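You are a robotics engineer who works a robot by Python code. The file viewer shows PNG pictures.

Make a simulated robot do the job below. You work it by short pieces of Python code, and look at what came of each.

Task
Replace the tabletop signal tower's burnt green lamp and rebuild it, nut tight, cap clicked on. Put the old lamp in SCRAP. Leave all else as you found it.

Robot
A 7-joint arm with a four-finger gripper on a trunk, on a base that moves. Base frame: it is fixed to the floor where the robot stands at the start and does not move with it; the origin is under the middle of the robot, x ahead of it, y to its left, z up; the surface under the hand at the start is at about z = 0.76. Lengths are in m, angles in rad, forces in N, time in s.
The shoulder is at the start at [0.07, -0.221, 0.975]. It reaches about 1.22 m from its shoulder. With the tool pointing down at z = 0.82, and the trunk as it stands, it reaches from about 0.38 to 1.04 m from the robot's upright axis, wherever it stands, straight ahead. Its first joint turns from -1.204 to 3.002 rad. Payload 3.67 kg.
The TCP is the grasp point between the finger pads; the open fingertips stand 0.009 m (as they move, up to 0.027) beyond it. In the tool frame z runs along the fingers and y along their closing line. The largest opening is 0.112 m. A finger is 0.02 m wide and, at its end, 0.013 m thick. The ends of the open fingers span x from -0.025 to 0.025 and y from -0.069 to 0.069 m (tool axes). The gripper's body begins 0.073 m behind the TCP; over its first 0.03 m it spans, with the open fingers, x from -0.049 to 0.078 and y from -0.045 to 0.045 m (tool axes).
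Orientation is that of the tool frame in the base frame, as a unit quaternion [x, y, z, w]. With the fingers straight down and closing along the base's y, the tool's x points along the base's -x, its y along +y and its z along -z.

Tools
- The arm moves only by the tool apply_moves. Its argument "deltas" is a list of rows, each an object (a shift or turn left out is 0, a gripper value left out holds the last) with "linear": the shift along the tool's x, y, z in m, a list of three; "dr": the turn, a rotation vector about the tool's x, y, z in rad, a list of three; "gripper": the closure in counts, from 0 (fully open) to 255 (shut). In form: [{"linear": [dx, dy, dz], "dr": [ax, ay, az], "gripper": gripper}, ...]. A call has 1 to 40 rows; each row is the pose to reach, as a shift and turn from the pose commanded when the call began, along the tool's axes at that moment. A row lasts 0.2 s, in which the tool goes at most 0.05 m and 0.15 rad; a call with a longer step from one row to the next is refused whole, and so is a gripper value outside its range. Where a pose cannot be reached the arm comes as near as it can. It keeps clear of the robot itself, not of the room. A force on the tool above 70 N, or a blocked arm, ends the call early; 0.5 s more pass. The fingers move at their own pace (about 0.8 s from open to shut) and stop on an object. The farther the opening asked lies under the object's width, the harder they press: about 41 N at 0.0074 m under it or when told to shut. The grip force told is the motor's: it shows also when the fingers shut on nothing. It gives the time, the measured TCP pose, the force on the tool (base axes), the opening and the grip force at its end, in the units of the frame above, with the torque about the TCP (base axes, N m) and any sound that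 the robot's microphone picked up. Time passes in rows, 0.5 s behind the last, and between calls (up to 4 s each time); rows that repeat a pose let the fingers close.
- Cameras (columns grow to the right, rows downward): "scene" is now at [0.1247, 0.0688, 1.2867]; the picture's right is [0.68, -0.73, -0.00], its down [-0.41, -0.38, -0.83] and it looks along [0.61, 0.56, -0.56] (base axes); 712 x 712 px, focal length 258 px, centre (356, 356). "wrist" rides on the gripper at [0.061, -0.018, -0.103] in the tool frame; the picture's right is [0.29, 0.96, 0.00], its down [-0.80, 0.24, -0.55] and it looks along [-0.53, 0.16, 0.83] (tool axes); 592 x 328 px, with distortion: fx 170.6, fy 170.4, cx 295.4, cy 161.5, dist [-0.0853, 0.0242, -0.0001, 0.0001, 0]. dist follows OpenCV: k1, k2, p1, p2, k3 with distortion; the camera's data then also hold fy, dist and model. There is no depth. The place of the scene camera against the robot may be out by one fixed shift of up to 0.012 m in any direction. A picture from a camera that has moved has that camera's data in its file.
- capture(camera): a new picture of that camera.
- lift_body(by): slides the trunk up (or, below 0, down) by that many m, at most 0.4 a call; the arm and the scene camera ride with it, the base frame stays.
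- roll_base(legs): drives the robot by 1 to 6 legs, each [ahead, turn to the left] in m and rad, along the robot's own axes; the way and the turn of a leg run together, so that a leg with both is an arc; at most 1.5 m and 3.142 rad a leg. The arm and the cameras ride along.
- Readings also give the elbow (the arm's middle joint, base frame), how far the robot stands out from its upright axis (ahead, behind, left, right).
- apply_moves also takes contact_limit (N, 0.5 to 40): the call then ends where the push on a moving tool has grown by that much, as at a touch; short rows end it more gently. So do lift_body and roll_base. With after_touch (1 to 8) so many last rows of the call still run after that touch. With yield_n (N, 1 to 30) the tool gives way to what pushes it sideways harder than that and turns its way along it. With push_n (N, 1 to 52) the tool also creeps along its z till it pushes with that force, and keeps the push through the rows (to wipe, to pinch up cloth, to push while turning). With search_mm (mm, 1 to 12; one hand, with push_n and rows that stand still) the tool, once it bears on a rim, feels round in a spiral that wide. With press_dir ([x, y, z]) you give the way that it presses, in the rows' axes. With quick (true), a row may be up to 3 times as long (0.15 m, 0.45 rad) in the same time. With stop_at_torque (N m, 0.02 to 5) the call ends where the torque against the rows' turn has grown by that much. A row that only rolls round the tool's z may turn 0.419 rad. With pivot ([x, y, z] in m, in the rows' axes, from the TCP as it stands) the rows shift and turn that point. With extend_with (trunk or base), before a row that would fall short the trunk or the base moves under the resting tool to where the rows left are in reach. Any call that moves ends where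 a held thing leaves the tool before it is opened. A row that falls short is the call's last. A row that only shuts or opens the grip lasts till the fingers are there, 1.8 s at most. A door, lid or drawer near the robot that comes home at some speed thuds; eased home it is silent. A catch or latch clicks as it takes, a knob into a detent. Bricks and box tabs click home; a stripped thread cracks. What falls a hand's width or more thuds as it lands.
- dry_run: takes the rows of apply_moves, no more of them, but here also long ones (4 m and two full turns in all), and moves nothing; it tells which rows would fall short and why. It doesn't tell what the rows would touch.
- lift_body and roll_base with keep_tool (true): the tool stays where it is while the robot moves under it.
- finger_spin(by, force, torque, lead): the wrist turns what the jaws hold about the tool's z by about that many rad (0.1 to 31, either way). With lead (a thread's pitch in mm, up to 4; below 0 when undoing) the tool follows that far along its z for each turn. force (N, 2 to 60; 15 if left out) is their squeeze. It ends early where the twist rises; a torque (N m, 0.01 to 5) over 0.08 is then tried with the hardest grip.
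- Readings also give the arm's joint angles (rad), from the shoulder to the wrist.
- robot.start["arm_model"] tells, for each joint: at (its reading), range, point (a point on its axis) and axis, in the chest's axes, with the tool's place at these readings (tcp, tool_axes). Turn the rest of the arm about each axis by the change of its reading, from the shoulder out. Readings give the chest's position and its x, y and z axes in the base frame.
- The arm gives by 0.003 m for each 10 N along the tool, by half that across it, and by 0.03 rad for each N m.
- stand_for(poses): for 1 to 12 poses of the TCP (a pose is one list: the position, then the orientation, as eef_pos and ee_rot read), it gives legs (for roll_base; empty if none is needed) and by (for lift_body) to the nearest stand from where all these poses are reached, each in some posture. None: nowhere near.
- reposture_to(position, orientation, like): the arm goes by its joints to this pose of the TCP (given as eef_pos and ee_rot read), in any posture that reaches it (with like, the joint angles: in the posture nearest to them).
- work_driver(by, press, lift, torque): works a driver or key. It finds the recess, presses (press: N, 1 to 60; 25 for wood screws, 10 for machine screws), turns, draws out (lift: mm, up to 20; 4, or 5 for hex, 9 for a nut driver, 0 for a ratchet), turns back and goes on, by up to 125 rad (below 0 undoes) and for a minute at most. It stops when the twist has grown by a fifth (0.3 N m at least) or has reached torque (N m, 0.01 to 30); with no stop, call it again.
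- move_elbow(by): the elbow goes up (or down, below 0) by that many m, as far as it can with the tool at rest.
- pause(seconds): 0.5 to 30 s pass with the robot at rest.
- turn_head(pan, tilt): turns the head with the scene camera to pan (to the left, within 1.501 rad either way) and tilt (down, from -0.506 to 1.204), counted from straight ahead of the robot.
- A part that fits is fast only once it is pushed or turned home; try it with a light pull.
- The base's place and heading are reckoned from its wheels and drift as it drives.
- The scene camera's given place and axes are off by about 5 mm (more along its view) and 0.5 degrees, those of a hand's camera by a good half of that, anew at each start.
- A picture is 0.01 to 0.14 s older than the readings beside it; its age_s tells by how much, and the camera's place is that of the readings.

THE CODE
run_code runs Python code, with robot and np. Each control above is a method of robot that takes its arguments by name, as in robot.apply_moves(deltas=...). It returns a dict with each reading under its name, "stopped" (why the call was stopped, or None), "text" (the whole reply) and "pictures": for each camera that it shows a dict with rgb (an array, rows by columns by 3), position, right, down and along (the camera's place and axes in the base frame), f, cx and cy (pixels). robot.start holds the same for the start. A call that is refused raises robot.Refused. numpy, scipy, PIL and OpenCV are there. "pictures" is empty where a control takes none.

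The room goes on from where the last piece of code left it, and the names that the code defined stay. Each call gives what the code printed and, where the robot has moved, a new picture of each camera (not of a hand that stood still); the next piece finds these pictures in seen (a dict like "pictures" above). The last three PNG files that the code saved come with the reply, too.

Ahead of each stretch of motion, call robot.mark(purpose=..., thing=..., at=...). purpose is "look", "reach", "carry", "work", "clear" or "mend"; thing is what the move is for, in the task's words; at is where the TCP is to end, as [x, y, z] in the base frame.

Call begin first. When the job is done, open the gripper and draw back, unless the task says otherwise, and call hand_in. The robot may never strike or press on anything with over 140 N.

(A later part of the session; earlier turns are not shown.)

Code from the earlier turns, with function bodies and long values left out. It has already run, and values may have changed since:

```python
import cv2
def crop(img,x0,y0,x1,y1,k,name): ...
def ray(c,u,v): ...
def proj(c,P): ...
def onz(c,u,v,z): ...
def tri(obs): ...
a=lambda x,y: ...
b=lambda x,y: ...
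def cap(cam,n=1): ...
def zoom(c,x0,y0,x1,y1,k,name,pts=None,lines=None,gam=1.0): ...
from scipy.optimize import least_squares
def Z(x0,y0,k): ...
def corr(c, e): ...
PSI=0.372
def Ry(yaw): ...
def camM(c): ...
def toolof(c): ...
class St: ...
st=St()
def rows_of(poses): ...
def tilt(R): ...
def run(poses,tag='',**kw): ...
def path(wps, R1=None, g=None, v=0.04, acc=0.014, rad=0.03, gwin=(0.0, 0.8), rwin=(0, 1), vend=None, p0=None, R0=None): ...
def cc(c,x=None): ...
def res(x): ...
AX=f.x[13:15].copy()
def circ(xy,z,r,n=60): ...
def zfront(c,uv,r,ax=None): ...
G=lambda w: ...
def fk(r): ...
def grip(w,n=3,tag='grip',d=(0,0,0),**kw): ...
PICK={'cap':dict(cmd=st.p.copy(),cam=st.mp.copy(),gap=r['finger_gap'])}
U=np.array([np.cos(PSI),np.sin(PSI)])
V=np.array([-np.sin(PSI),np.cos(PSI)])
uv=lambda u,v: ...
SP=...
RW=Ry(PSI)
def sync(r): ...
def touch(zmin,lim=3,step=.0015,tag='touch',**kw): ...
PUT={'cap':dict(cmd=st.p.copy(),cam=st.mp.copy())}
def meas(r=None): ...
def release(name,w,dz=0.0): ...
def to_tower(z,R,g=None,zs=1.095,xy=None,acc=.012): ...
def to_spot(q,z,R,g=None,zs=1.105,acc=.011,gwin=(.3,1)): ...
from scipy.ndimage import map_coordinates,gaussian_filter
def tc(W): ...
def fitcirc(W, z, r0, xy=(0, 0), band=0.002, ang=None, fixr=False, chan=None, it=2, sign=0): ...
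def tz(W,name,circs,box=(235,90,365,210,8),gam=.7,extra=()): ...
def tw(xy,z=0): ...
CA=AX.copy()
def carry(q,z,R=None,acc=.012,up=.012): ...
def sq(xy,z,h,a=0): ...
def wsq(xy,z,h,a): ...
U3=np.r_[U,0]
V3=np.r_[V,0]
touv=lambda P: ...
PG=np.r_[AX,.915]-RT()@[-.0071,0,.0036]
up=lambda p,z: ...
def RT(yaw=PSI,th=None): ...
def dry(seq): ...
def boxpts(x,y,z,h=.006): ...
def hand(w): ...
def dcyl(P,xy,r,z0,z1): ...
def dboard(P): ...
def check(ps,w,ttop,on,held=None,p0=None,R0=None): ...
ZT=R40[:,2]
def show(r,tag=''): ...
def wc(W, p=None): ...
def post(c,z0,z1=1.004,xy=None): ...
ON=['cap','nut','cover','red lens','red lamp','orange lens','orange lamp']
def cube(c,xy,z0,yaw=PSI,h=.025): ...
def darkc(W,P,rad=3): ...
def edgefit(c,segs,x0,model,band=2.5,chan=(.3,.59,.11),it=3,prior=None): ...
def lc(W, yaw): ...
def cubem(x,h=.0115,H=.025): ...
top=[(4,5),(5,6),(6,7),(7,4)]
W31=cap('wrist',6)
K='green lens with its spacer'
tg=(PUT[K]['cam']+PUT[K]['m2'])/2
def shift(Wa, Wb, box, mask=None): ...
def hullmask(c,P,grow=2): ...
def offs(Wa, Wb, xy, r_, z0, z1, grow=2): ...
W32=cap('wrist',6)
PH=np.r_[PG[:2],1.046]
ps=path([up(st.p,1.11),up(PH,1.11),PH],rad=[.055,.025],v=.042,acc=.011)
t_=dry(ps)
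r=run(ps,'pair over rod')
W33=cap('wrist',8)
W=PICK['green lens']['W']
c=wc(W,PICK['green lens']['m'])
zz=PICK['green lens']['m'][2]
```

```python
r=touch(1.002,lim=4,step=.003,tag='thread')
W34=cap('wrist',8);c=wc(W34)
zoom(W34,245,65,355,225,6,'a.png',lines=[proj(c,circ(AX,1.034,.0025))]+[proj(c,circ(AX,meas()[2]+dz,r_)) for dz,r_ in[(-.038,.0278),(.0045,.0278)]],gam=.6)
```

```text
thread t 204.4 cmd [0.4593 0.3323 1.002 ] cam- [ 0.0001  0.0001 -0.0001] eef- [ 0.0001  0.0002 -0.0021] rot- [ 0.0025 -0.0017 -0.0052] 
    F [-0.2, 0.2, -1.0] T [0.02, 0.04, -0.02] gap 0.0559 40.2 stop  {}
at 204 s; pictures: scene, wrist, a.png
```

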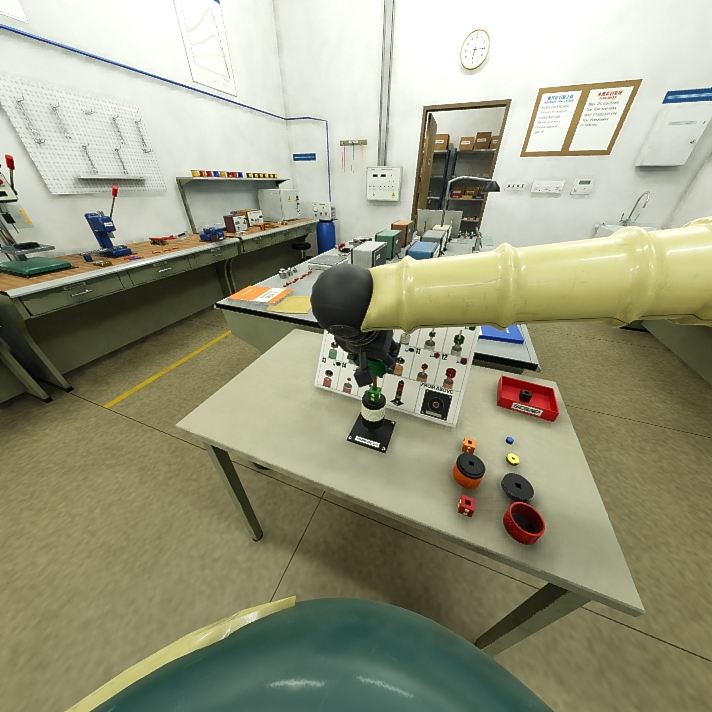

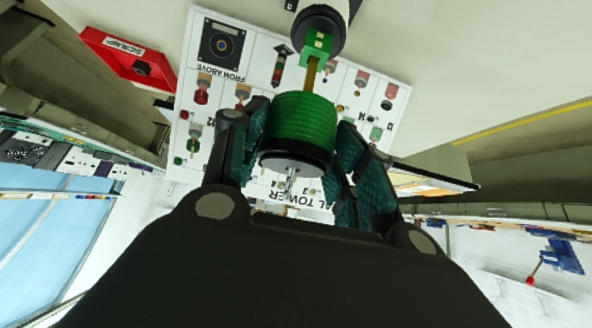

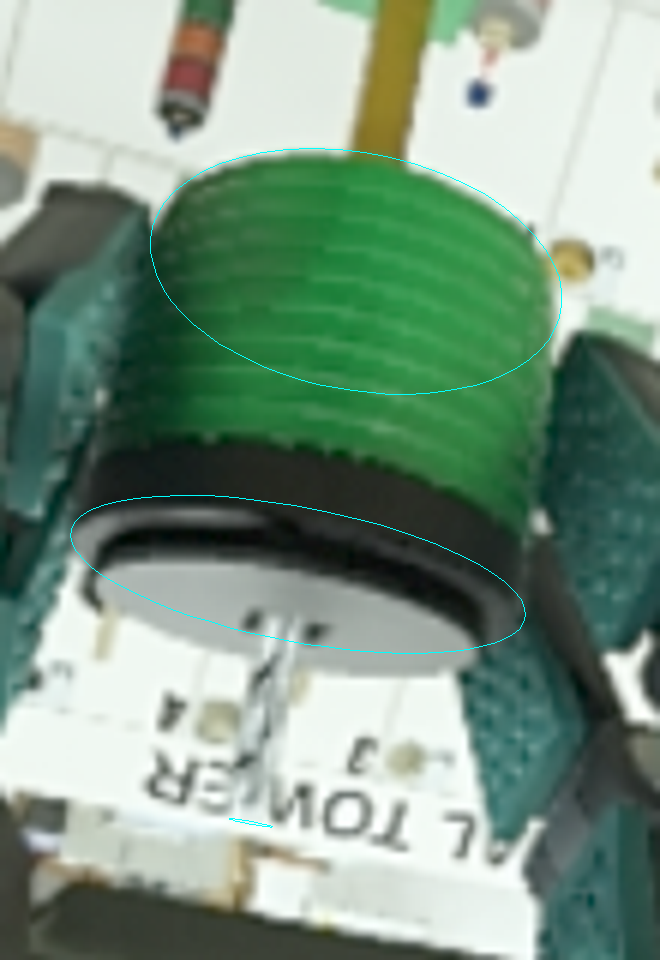

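```python
r=run(path([up(st.p,.921)],v=.02,acc=.006),'slide')
assert not r['stopped'] and np.linalg.norm(r['force'])<8
r=touch(.905,lim=5)
W35=cap('wrist',6)
zoom(W35,245,45,355,195,7,'a.png',gam=.6)
```

```text
slide t 206.3 cmd [0.4593 0.3323 0.921 ] cam- [ 0.0003 -0.0001 -0.0005] eef- [ 0.0013  0.0002 -0.0006] rot- [ 0.0031 -0.0027 -0.0052] 
    F [0.9, -0.3, -0.9] T [0.01, -0.04, 0.0] gap 0.0559 39.7 stop  {}
touch t 208.6 cmd [0.4593 0.3323 0.905 ] cam- [ 0.0008 -0.      0.007 ] eef- [0.0012 0.0007 0.0061] rot- [ 0.0018 -0.0006 -0.0066] 
    F [-0.4, -0.1, 0.6] T [0.02, 0.01, 0.02] gap 0.0559 40.1 stop stopped in row 9: the force on the tool changed by as much as was asked; the commanded pose now lies on the row's line, as far along as the tool got {}
   synced [0.4593 0.3323 0.9114]
at 209 s; pictures: scene, wrist, a.png
```

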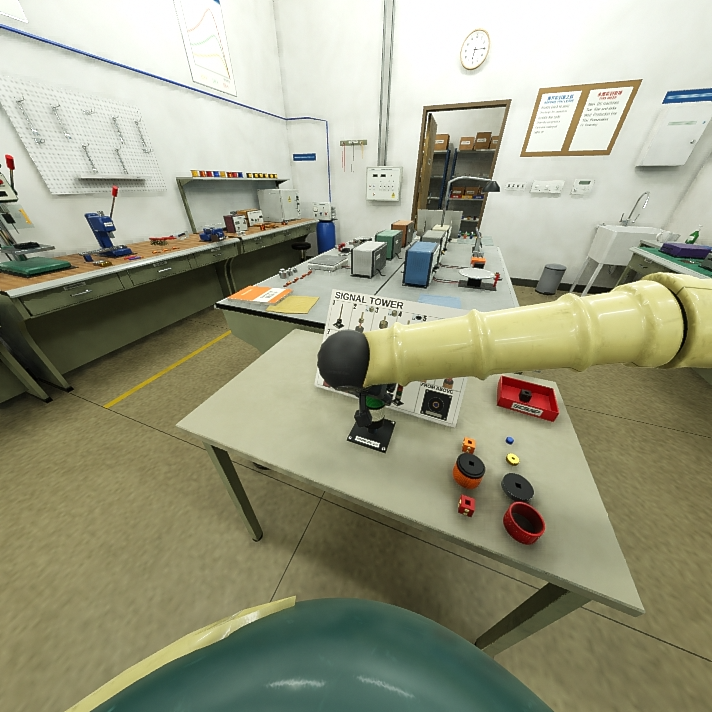

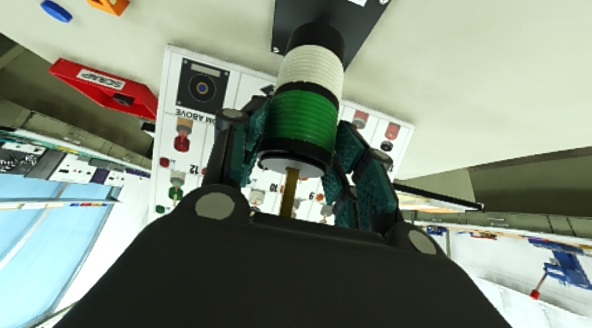

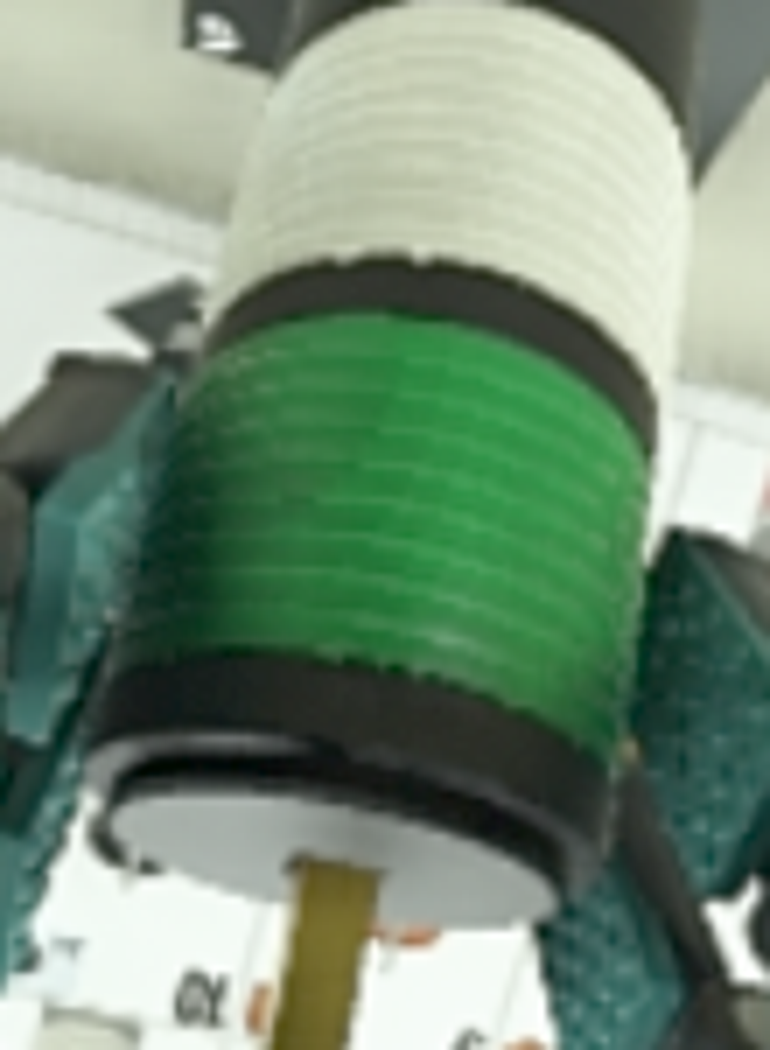

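```python
def letgo(name,w):
    robot.mark(purpose='clear',thing=name,at=[*st.p[:2],st.p[2]+.07]);return grip(w,2,'open')
letgo(K,.074)
W36=cap('wrist',4);zoom(W36,245,45,355,195,6,'c.png',gam=.6)
st.p+=np.array([.0004,.0001,0])
K='orange lamp';tg=(PUT[K]['cam']+PUT[K]['m2'])/2;print(tg)
ps=path([st.p-.10*ZT,np.r_[uv(-.075,-.09),.985],up(tg,.93),tg],RW,g=G(.040),gwin=(.4,1),rwin=(.3,.8),rad=[.025,.04,.06],v=.045,acc=.011)
check(ps,.076,.9215,ON);t_=dry(ps);assert 'every' in t_
robot.mark(purpose='reach',thing=K,at=tg.tolist())
r=run(ps,'at orange lamp')
W37=cap('wrist',6)
o=offs(PUT[K]['W'],W37,SP[K],.017,.76,.785)
print('release shift');o2=offs(PUT[K]['Wheld'],PUT[K]['W'],SP[K],.008,.77,.785,0)
print(edgefit(lc(W37,PSI),top+[(2,3),(3,7)],[0,0,0,.0115,.025],lambda x:cubem([x[0],x[1],.76-meas()[2],x[2]],x[3],x[4])))
zoom(W37,255,90,345,180,9,'a.png',gam=.6)
S37=cap('scene',2);zoom(S37,355,328,400,425,11,'b.png',gam=.6)
```

```text
open t 209.3 cmd [0.4593 0.3323 0.9114] cam- [ 0.001  -0.0001  0.0004] eef- [ 0.0014  0.0007 -0.0004] rot- [ 0.0018 -0.0004 -0.0066] 
    F [-0.6, 0.8, 0.4] T [-0.01, 0.02, -0.01] gap 0.0744 0.1 stop  {'mean force': [0.28, 0.0, -0.08]}
[0.5824 0.1344 0.8022]
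16 rows {'rod': (0.012, 0), 'tower': (0.0089, 0), 'board': (0.0321, 15), 'table': (0.0157, 15), 'cap': (0.0484, 15), 'nut': (0.031, 15), 'cover': (0.0348, 15), 'red lens': (0.0945, 15), 'red lamp': (0.1114, 15), 'orange lens': (0.0313, 15), 'orange lamp': (0.0199, 14)}
at orange lamp t 213.0 cmd [0.5824 0.1344 0.8022] cam- [-0.0009 -0.0005  0.0007] eef- [-0.0006 -0.0006  0.0014] rot- [ 0.0026 -0.0047 -0.0058] 
    F [0.2, 0.1, 0.4] T [0.01, -0.01, -0.01] gap 0.0399 0.0 stop  {}
   px [ 0.2983 -0.183 ] res 2.44 move [-0.0003  0.0001  0.    ] u,v -0.0002282808998566446 0.0001889981483042673
release shift
   px [-0.7283  0.4393] res 4.94 move [ 0.0007 -0.0002  0.    ] u,v 0.0005411189833254513 -0.0004512267333405535
(array([ 0.0005, -0.0001, -0.0081,  0.0115,  0.0245]), 92, 0.12951152083144837)
at 213 s; pictures: scene, wrist, c.png, a.png, b.png
```

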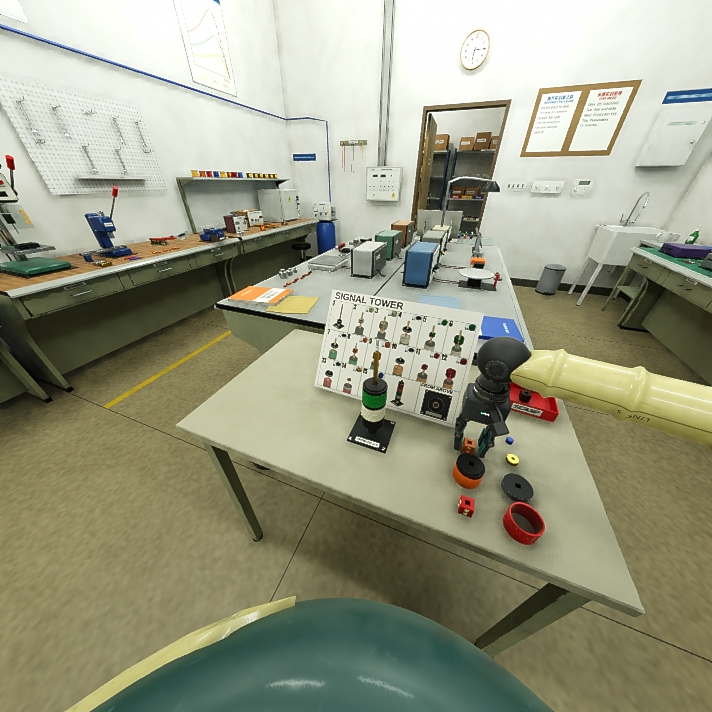

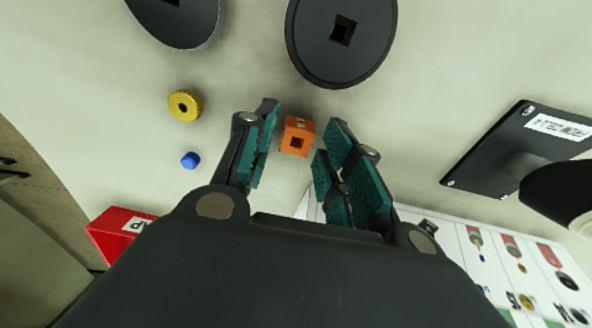

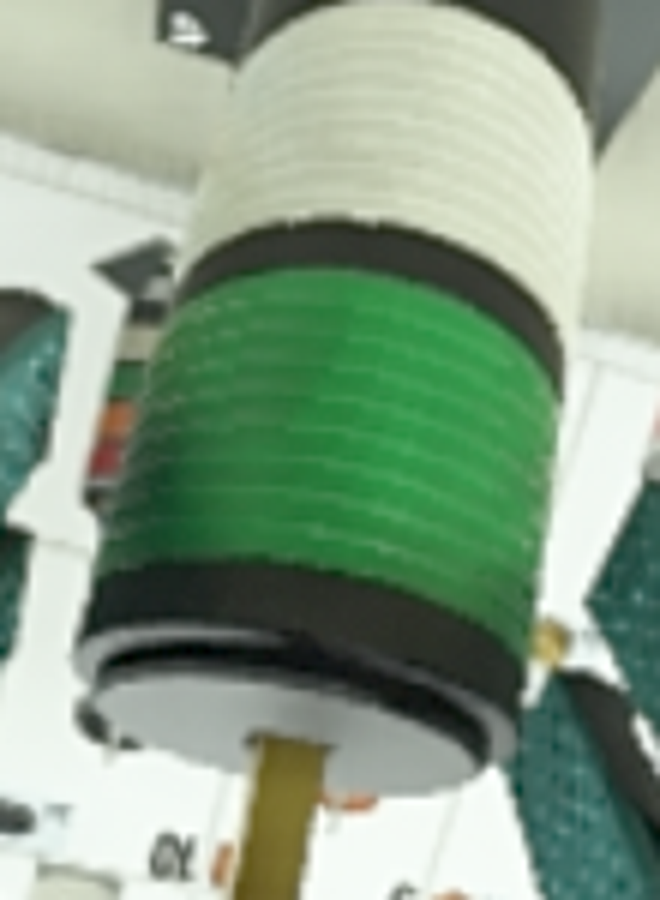

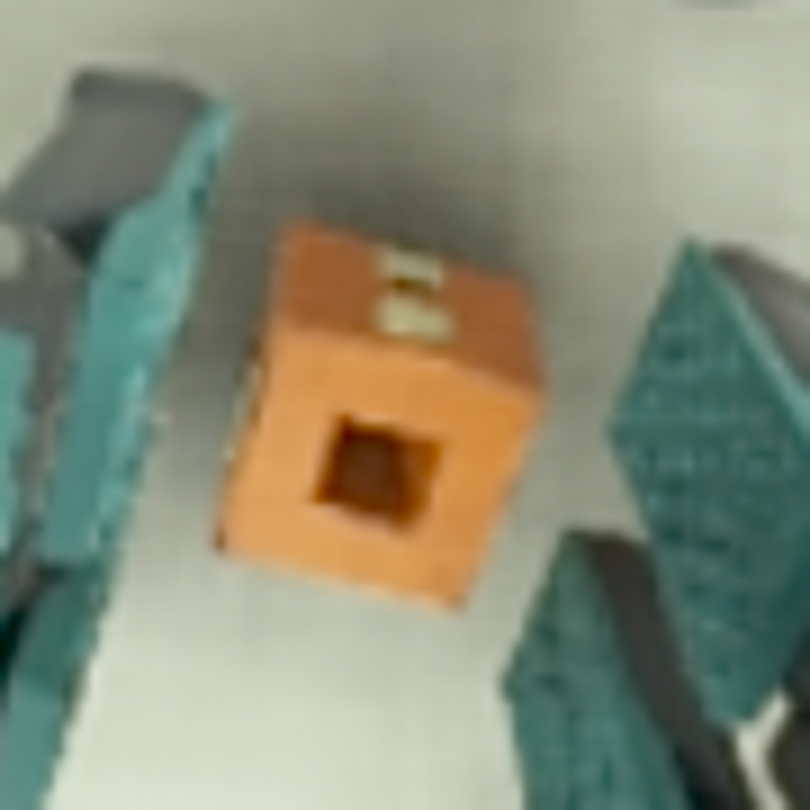

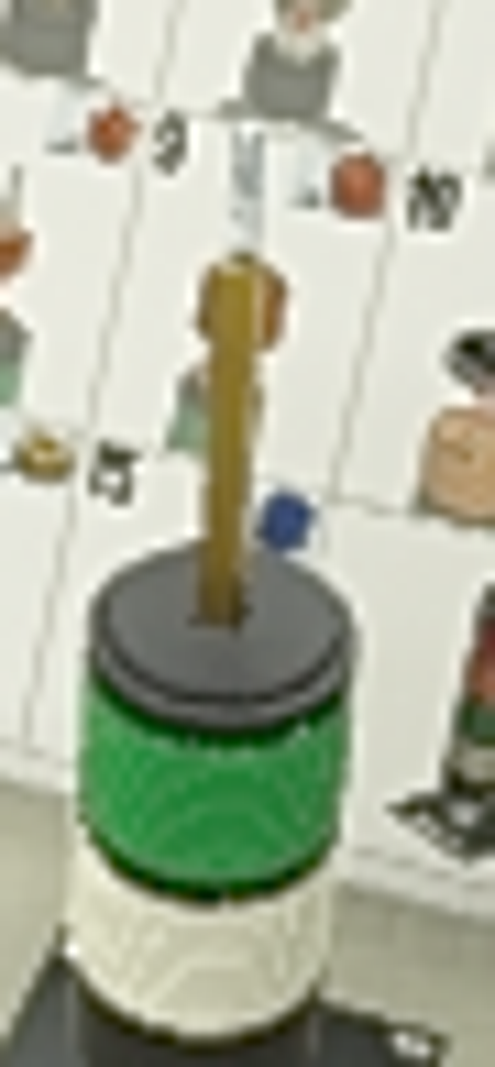

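```python
r=grip(.0175,3,d=.0004*U3+[0,0,-.0005])
assert .021<r['finger_gap']<.028 and np.linalg.norm(r['force'])<10
hb=meas()[2]-.76
robot.mark(purpose='carry',thing=K,at=[*CA,.965])
r=run(to_tower(1.034+hb+.006,RW,zs=1.118,xy=CA+[-.0002,-.0003],acc=.011),'lamp over rod')
W38=cap('wrist',8);c=wc(W38);zm=meas()[2]
print(hb,edgefit(lc(W38,PSI),[(4,5),(6,7),(8,9),(9,10),(10,11),(11,8)],[0,0,0,.0048],lambda x:np.vstack([cubem([x[0],x[1],-hb,x[2]]),sq(x[:2],-hb+.025,x[3],x[2])[:4]]),band=1.5))
zoom(W38,255,60,345,175,9,'a.png',lines=post(c,.922,1.007)+[proj(c,circ(AX,.917,.0278))],gam=.6)
```

```text
grip t 213.9 cmd [0.5827 0.1346 0.8017] cam- [-0.001  -0.0011  0.0011] eef- [-0.0005 -0.0013  0.0018] rot- [ 0.0033 -0.0043 -0.0057] 
    F [0.3, -0.6, 0.7] T [0.0, 0.0, 0.04] gap 0.0238 32.0 stop  {'mean force': [0.07, -0.06, 0.52]}
lamp over rod t 217.3 cmd [0.4664 0.3349 1.0831] cam- [-0.0005  0.0012  0.0008] eef- [ 0.0002  0.0019 -0.0007] rot- [-0.0003 -0.0015 -0.0058] 
    F [-0.7, -0.1, 0.0] T [-0.04, -0.03, 0.02] gap 0.0238 32.0 stop  {}
0.04312517570706176 (array([0.0004, 0.    , 0.0368, 0.0047]), 64, 0.27172792066450285)
at 217 s; pictures: scene, wrist, a.png
```

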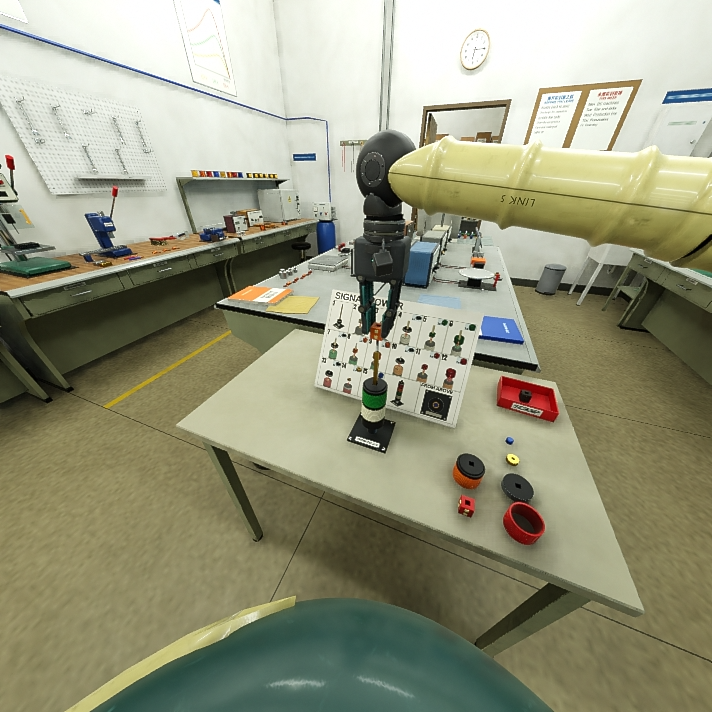

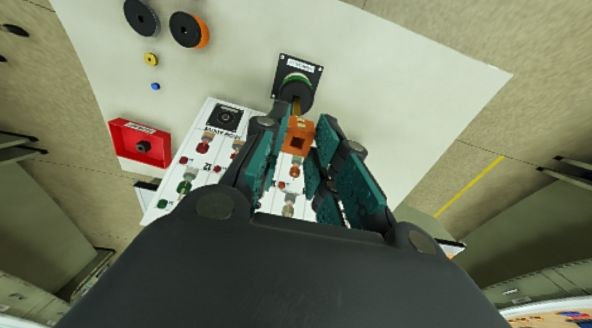

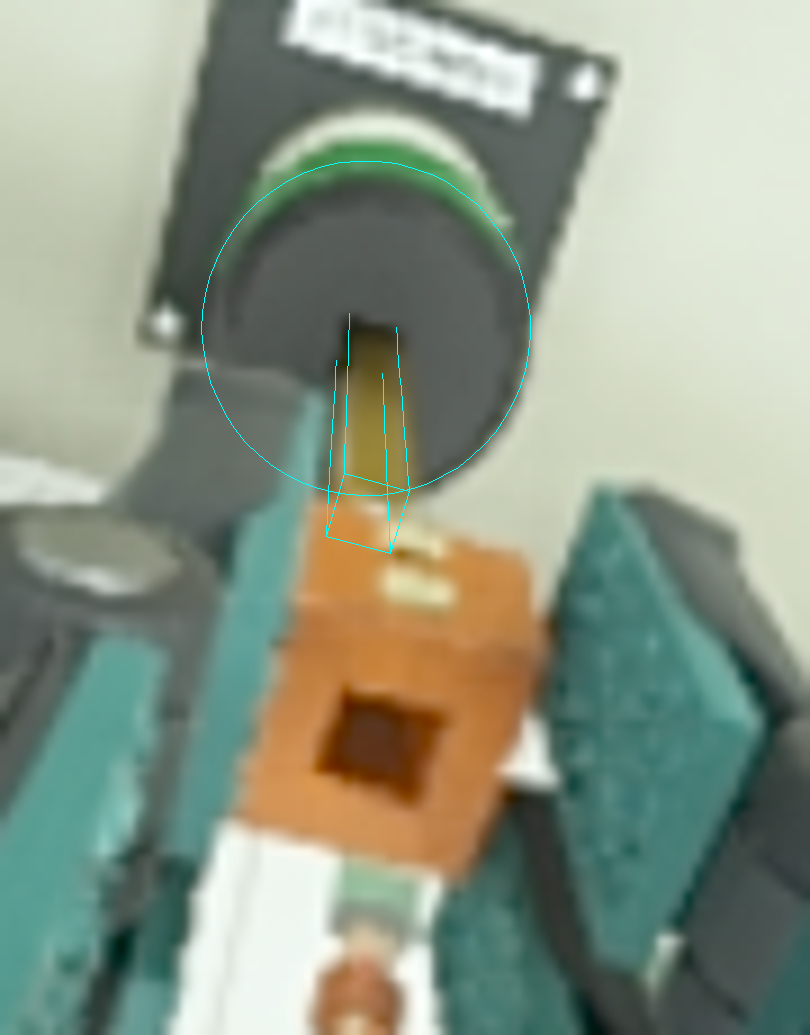

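```python
def touch(zmin,lim=3,step=.0015,tag='touch',d=(0,0),**kw):
    n=int(np.ceil((st.p[2]-zmin)/step));xy=st.p[:2]+d[0]*U+d[1]*V
    r=run([(np.r_[xy,z],st.R,None) for z in np.linspace(st.p[2],zmin,n+1)[1:]],tag,contact_limit=lim,**kw)
    if r['stopped']: sync(r);print('   synced',st.p)
    return r
r=touch(.997+hb,lim=4,step=.003,tag='thread',d=(0,-.0005))
if not r['stopped']:
    r=run(path([up(st.p,.922+hb+.006)],v=.02,acc=.006),'slide')
    assert not r['stopped'] and np.linalg.norm(r['force'])<8
    r=touch(.922+hb-.005,lim=4)
W39=cap('wrist',6);c=wc(W39)
zoom(W39,250,95,345,205,9,'a.png',lines=cube(c,AX,.922),gam=.6)
S39=cap('scene',2);zoom(S39,345,315,410,400,11,'b.png',gam=.6)
```

```text
thread t 220.6 cmd [0.4666 0.3344 1.0401] cam- [-0.0005  0.0004  0.0009] eef- [ 0.0006 -0.0001  0.0009] rot- [ 0.0004 -0.0031 -0.0061] 
    F [0.4, 1.1, 0.3] T [0.02, 0.03, 0.0] gap 0.0238 32.2 stop  {}
slide t 222.3 cmd [0.4666 0.3344 0.9711] cam- [-0.0017  0.0003  0.0003] eef- [-0.0012 -0.0005  0.0005] rot- [-0.     -0.0009 -0.0056] 
    F [-0.5, 1.6, -0.3] T [0.1, 0.02, -0.02] gap 0.0238 31.6 stop  {}
touch t 224.3 cmd [0.4666 0.3344 0.9601] cam- [-0.0016  0.0008  0.0053] eef- [0.0004 0.0001 0.0055] rot- [-0.0009 -0.0018 -0.0066] 
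    F [-0.4, 1.0, 1.3] T [0.02, -0.02, 0.0] gap 0.0238 31.8 stop stopped in row 8: the force on the tool changed by as much as was asked; the commanded pose now lies on the row's line, as far along as the tool got {}
   synced [0.4666 0.3344 0.9651]
at 224 s; pictures: scene, wrist, a.png, b.png
```

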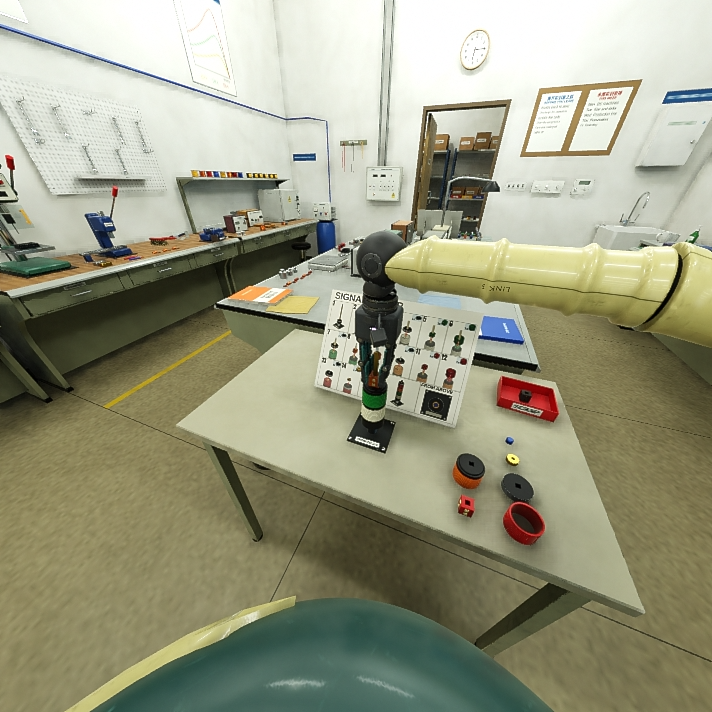

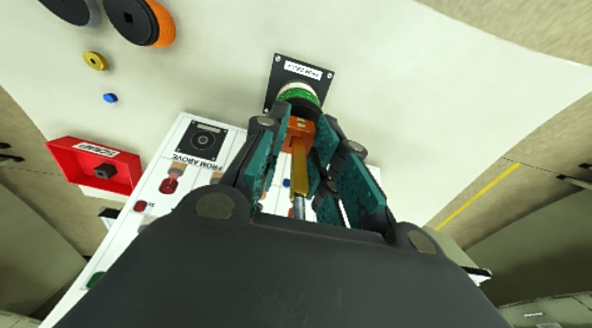

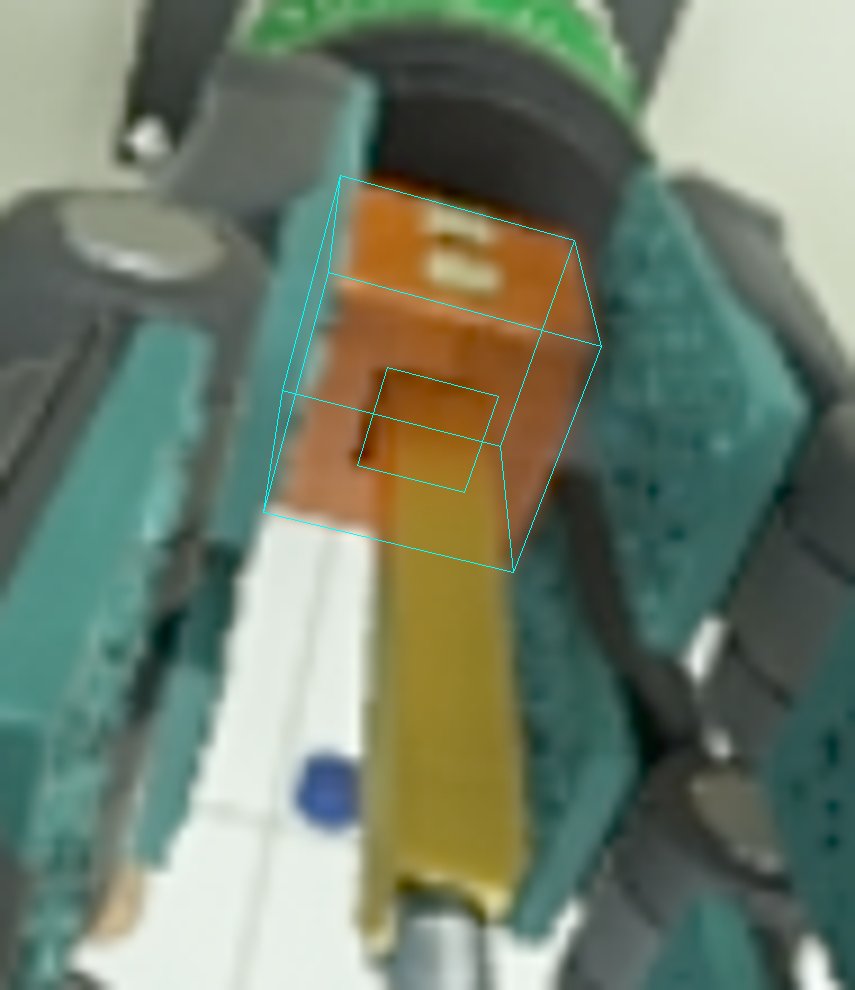

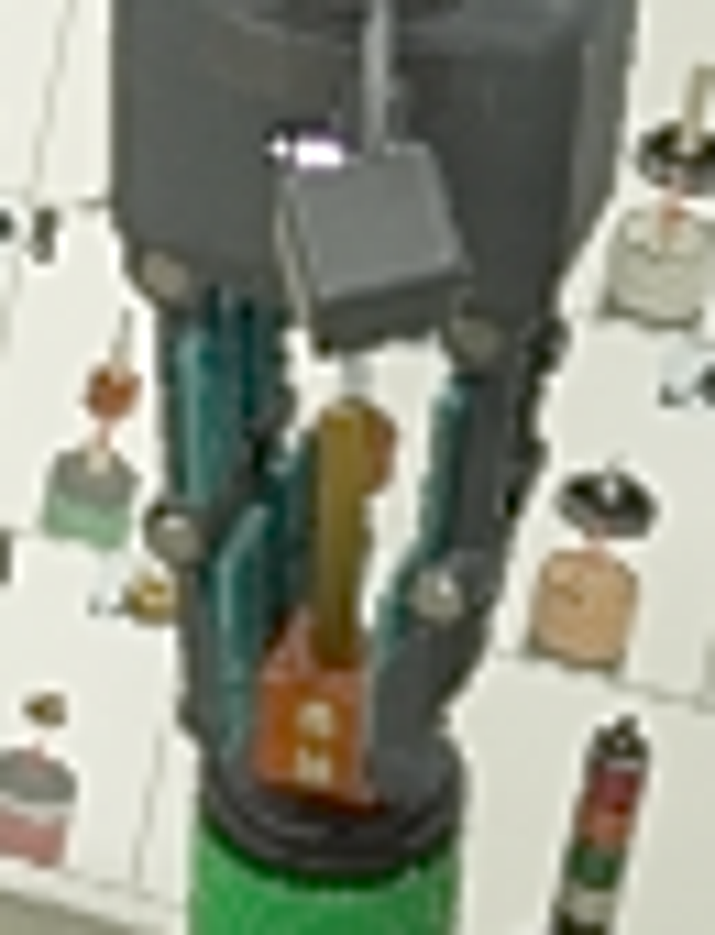

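```python
letgo(K,.040)
K='orange lens with its spacer';tg=(PUT[K]['cam']+PUT[K]['m2'])/2;print(tg)
robot.mark(purpose='reach',thing=K,at=tg.tolist())
ps=to_spot(tg[:2]+[.0002,.0004],tg[2],RW,g=G(.070),zs=1.085,gwin=(.15,1),acc=.012)
r=run(ps,'at orange pair')
W40=cap('wrist',6)
o=offs(PUT[K]['W'],W40,SP['orange lens'],.028,.76,.805)
def holefit(W,zrel,yaw=PSI,x0=(0,0,0)):
    return edgefit(lc(W,yaw),[(0,1),(1,2),(2,3),(3,0)],[*x0,.0048],lambda x:sq(x[:2],zrel,x[3],x[2])[:4],band=2)
print(holefit(W40,.76+.0471-meas()[2]),holefit(PUT[K]['Wheld'],-.0035))
print(fitcirc(W40,meas()[2]-.76-.0428,.0277,band=.0015,ang=[(70,120),(240,290)]))
zoom(W40,245,85,355,195,8,'a.png',gam=.6)
```

```text
open t 225.2 cmd [0.4666 0.3344 0.9651] cam- [-0.0013  0.0007  0.0002] eef- [0.0007 0.0001 0.0004] rot- [-0.0009 -0.0016 -0.0067] 
    F [0.1, 1.2, 0.5] T [0.01, -0.02, -0.01] gap 0.0402 0.2 stop  {'mean force': [-0.11, 0.01, 0.26]}
[0.5136 0.1077 0.8105]
at orange pair t 228.6 cmd [0.5138 0.1081 0.8105] cam- [0.0001 0.0004 0.0005] eef- [-0.0011 -0.0021 -0.0011] rot- [-0.0005  0.0003 -0.0046] 
    F [-0.7, -0.3, -0.4] T [0.04, 0.02, 0.01] gap 0.0705 0.0 stop  {}
   px [-0.1158 -0.3535] res 0.84 move [-0.0002 -0.0003  0.    ] u,v -0.0002740658663875285 -0.0001793551510161873
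(array([-0.0009, -0.0002, -0.0301,  0.0051]), 33, 0.18047236408160364) (array([-0.0005, -0.0001, -0.0181,  0.0051]), 35, 0.1565359577893535)
(array([ 0.001 , -0.0003,  0.0276]), 34, 0.08805985641646175)
at 229 s; pictures: scene, wrist, a.png
```

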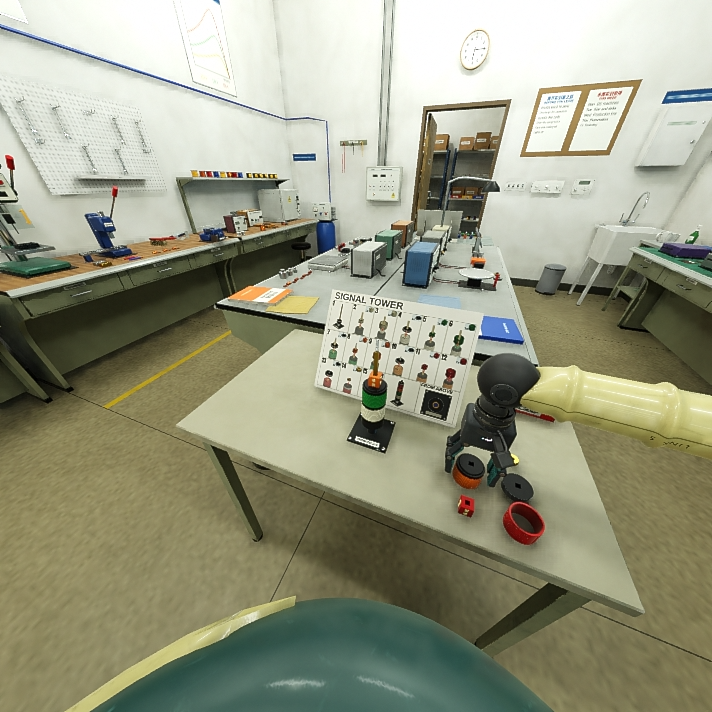

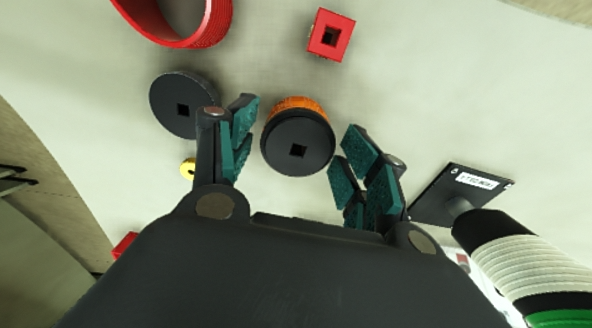

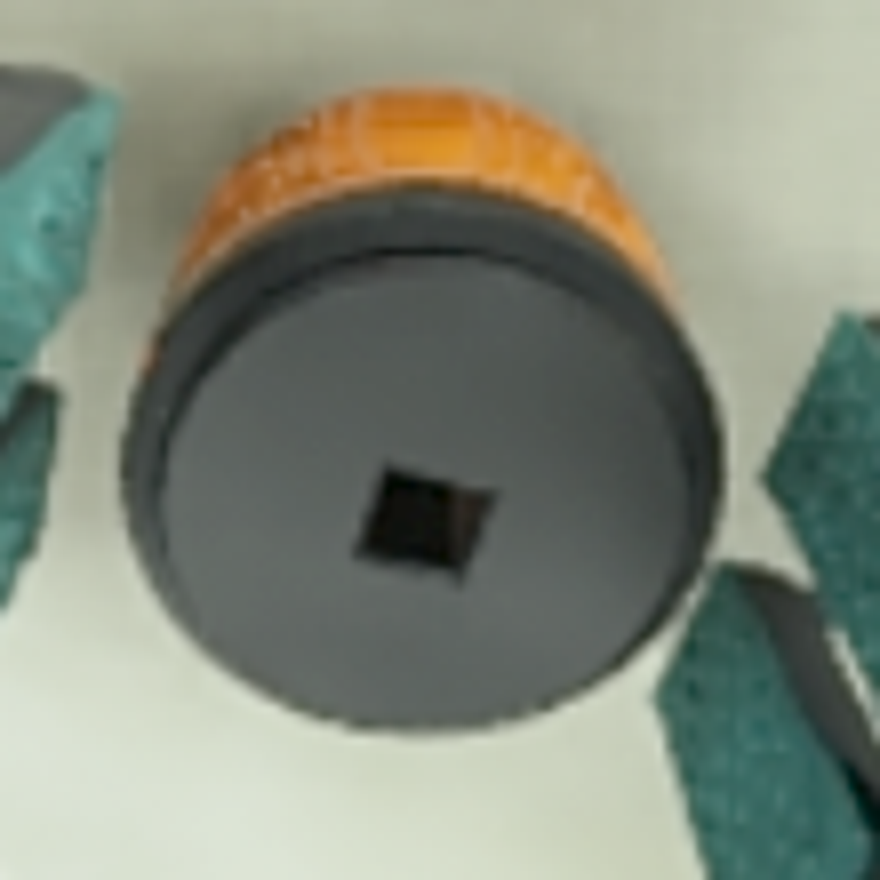

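```python
r=grip(.0470,3,d=-.0006*U3)
assert .050<r['finger_gap']<.058 and np.linalg.norm(r['force'])<10
hb=meas()[2]-.76
robot.mark(purpose='carry',thing=K,at=[*CA,.968])
r=run(to_tower(1.058,RW,zs=1.12,xy=CA+[0,-.0005],acc=.011),'pair over rod')
W41=cap('wrist',8);c=wc(W41)
print(hb,holefit(W41,.0471-hb),touv(meas()))
zoom(W41,245,55,355,195,7,'a.png',lines=cube(c,AX,.922)+[proj(c,circ(AX,.917,.0278))],gam=.6)
```

```text
grip t 229.8 cmd [0.5133 0.1078 0.8105] cam- [0.0003 0.0001 0.0005] eef- [-0.001  -0.0023 -0.0011] rot- [-0.0001  0.0008 -0.0044] 
    F [-0.2, 0.3, 0.1] T [0.01, 0.01, 0.03] gap 0.0546 31.6 stop  {'mean force': [-0.03, 0.05, 0.61]}
pair over rod t 233.5 cmd [0.4666 0.3347 1.058 ] cam- [-0.0013 -0.0001  0.0011] eef- [-0.0002 -0.0003 -0.0006] rot- [ 0.0001 -0.003  -0.0051] 
    F [0.6, 0.2, -0.8] T [0.02, 0.02, 0.02] gap 0.0546 32.3 stop  {}
0.05017781386422393 (array([ 0.001 , -0.0003,  0.017 ,  0.0052]), 25, 0.12150288521744226) [[-0.0009 -0.0004  1.0582]]
at 233 s; pictures: scene, wrist, a.png
```

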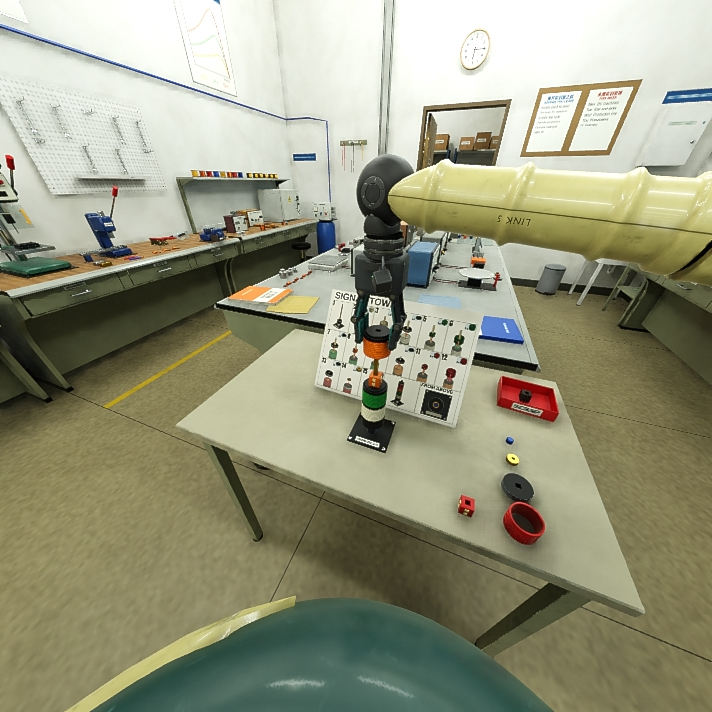

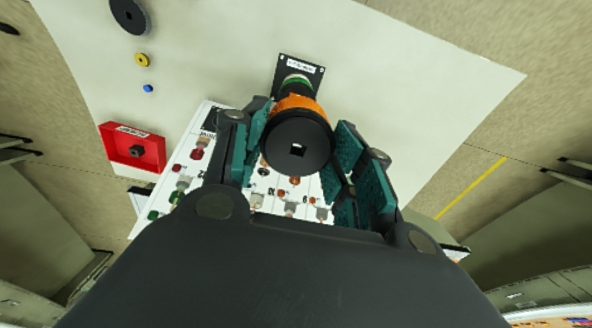

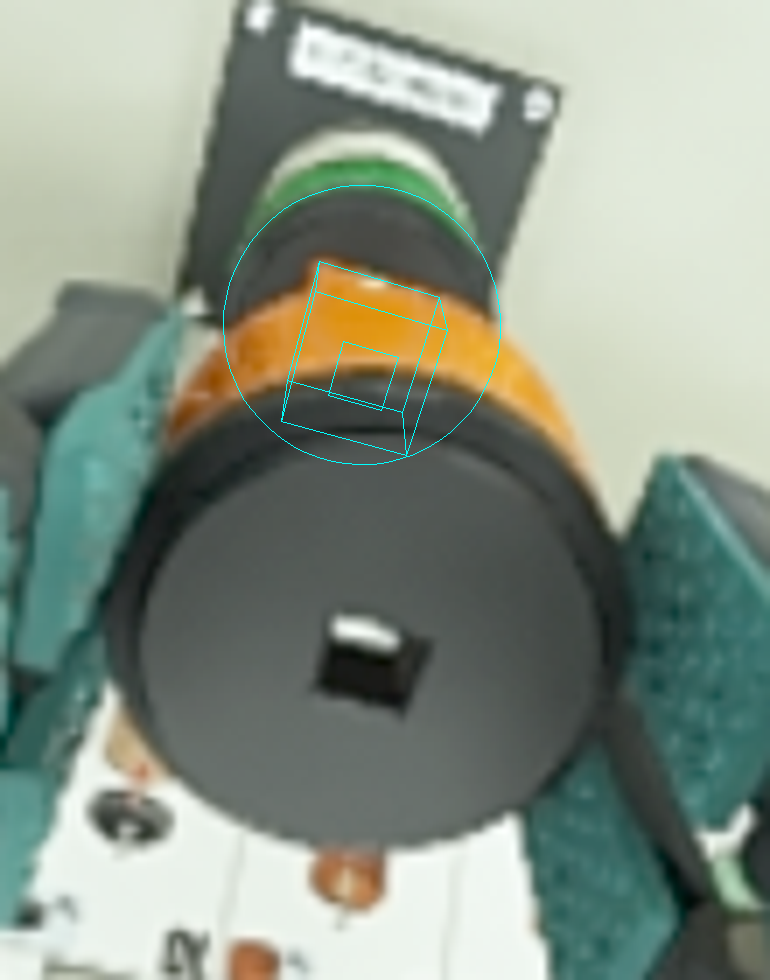

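```python
r=touch(1.015,lim=4,step=.003,tag='thread',d=(.0005,.0001))
W42=cap('wrist',6);zoom(W42,245,75,355,205,7,'c.png',gam=.6)
if not r['stopped']:
    r=run(path([up(st.p,.9175+hb+.009)],v=.02,acc=.006),'slide')
    assert not r['stopped'] and np.linalg.norm(r['force'])<8
    r=touch(.9175+hb-.005,lim=5)
W43=cap('wrist',6)
zoom(W43,245,75,355,205,7,'a.png',gam=.6)
S43=cap('scene',2);zoom(S43,345,315,410,420,10,'b.png',gam=.6)
```

```text
thread t 236.8 cmd [0.467  0.3349 1.015 ] cam- [ 0.0002 -0.0004  0.0071] eef- [-0.0005 -0.0001  0.0078] rot- [-0.0003 -0.0023 -0.0054] 
    F [-0.1, 0.2, 0.4] T [0.04, 0.0, 0.0] gap 0.0546 32.0 stop stopped in row 14: the force on the tool changed by as much as was asked; the commanded pose now lies on the row's line, as far along as the tool got {}
   synced [0.467  0.3349 1.0223]
at 237 s; pictures: scene, wrist, c.png, a.png, b.png
```

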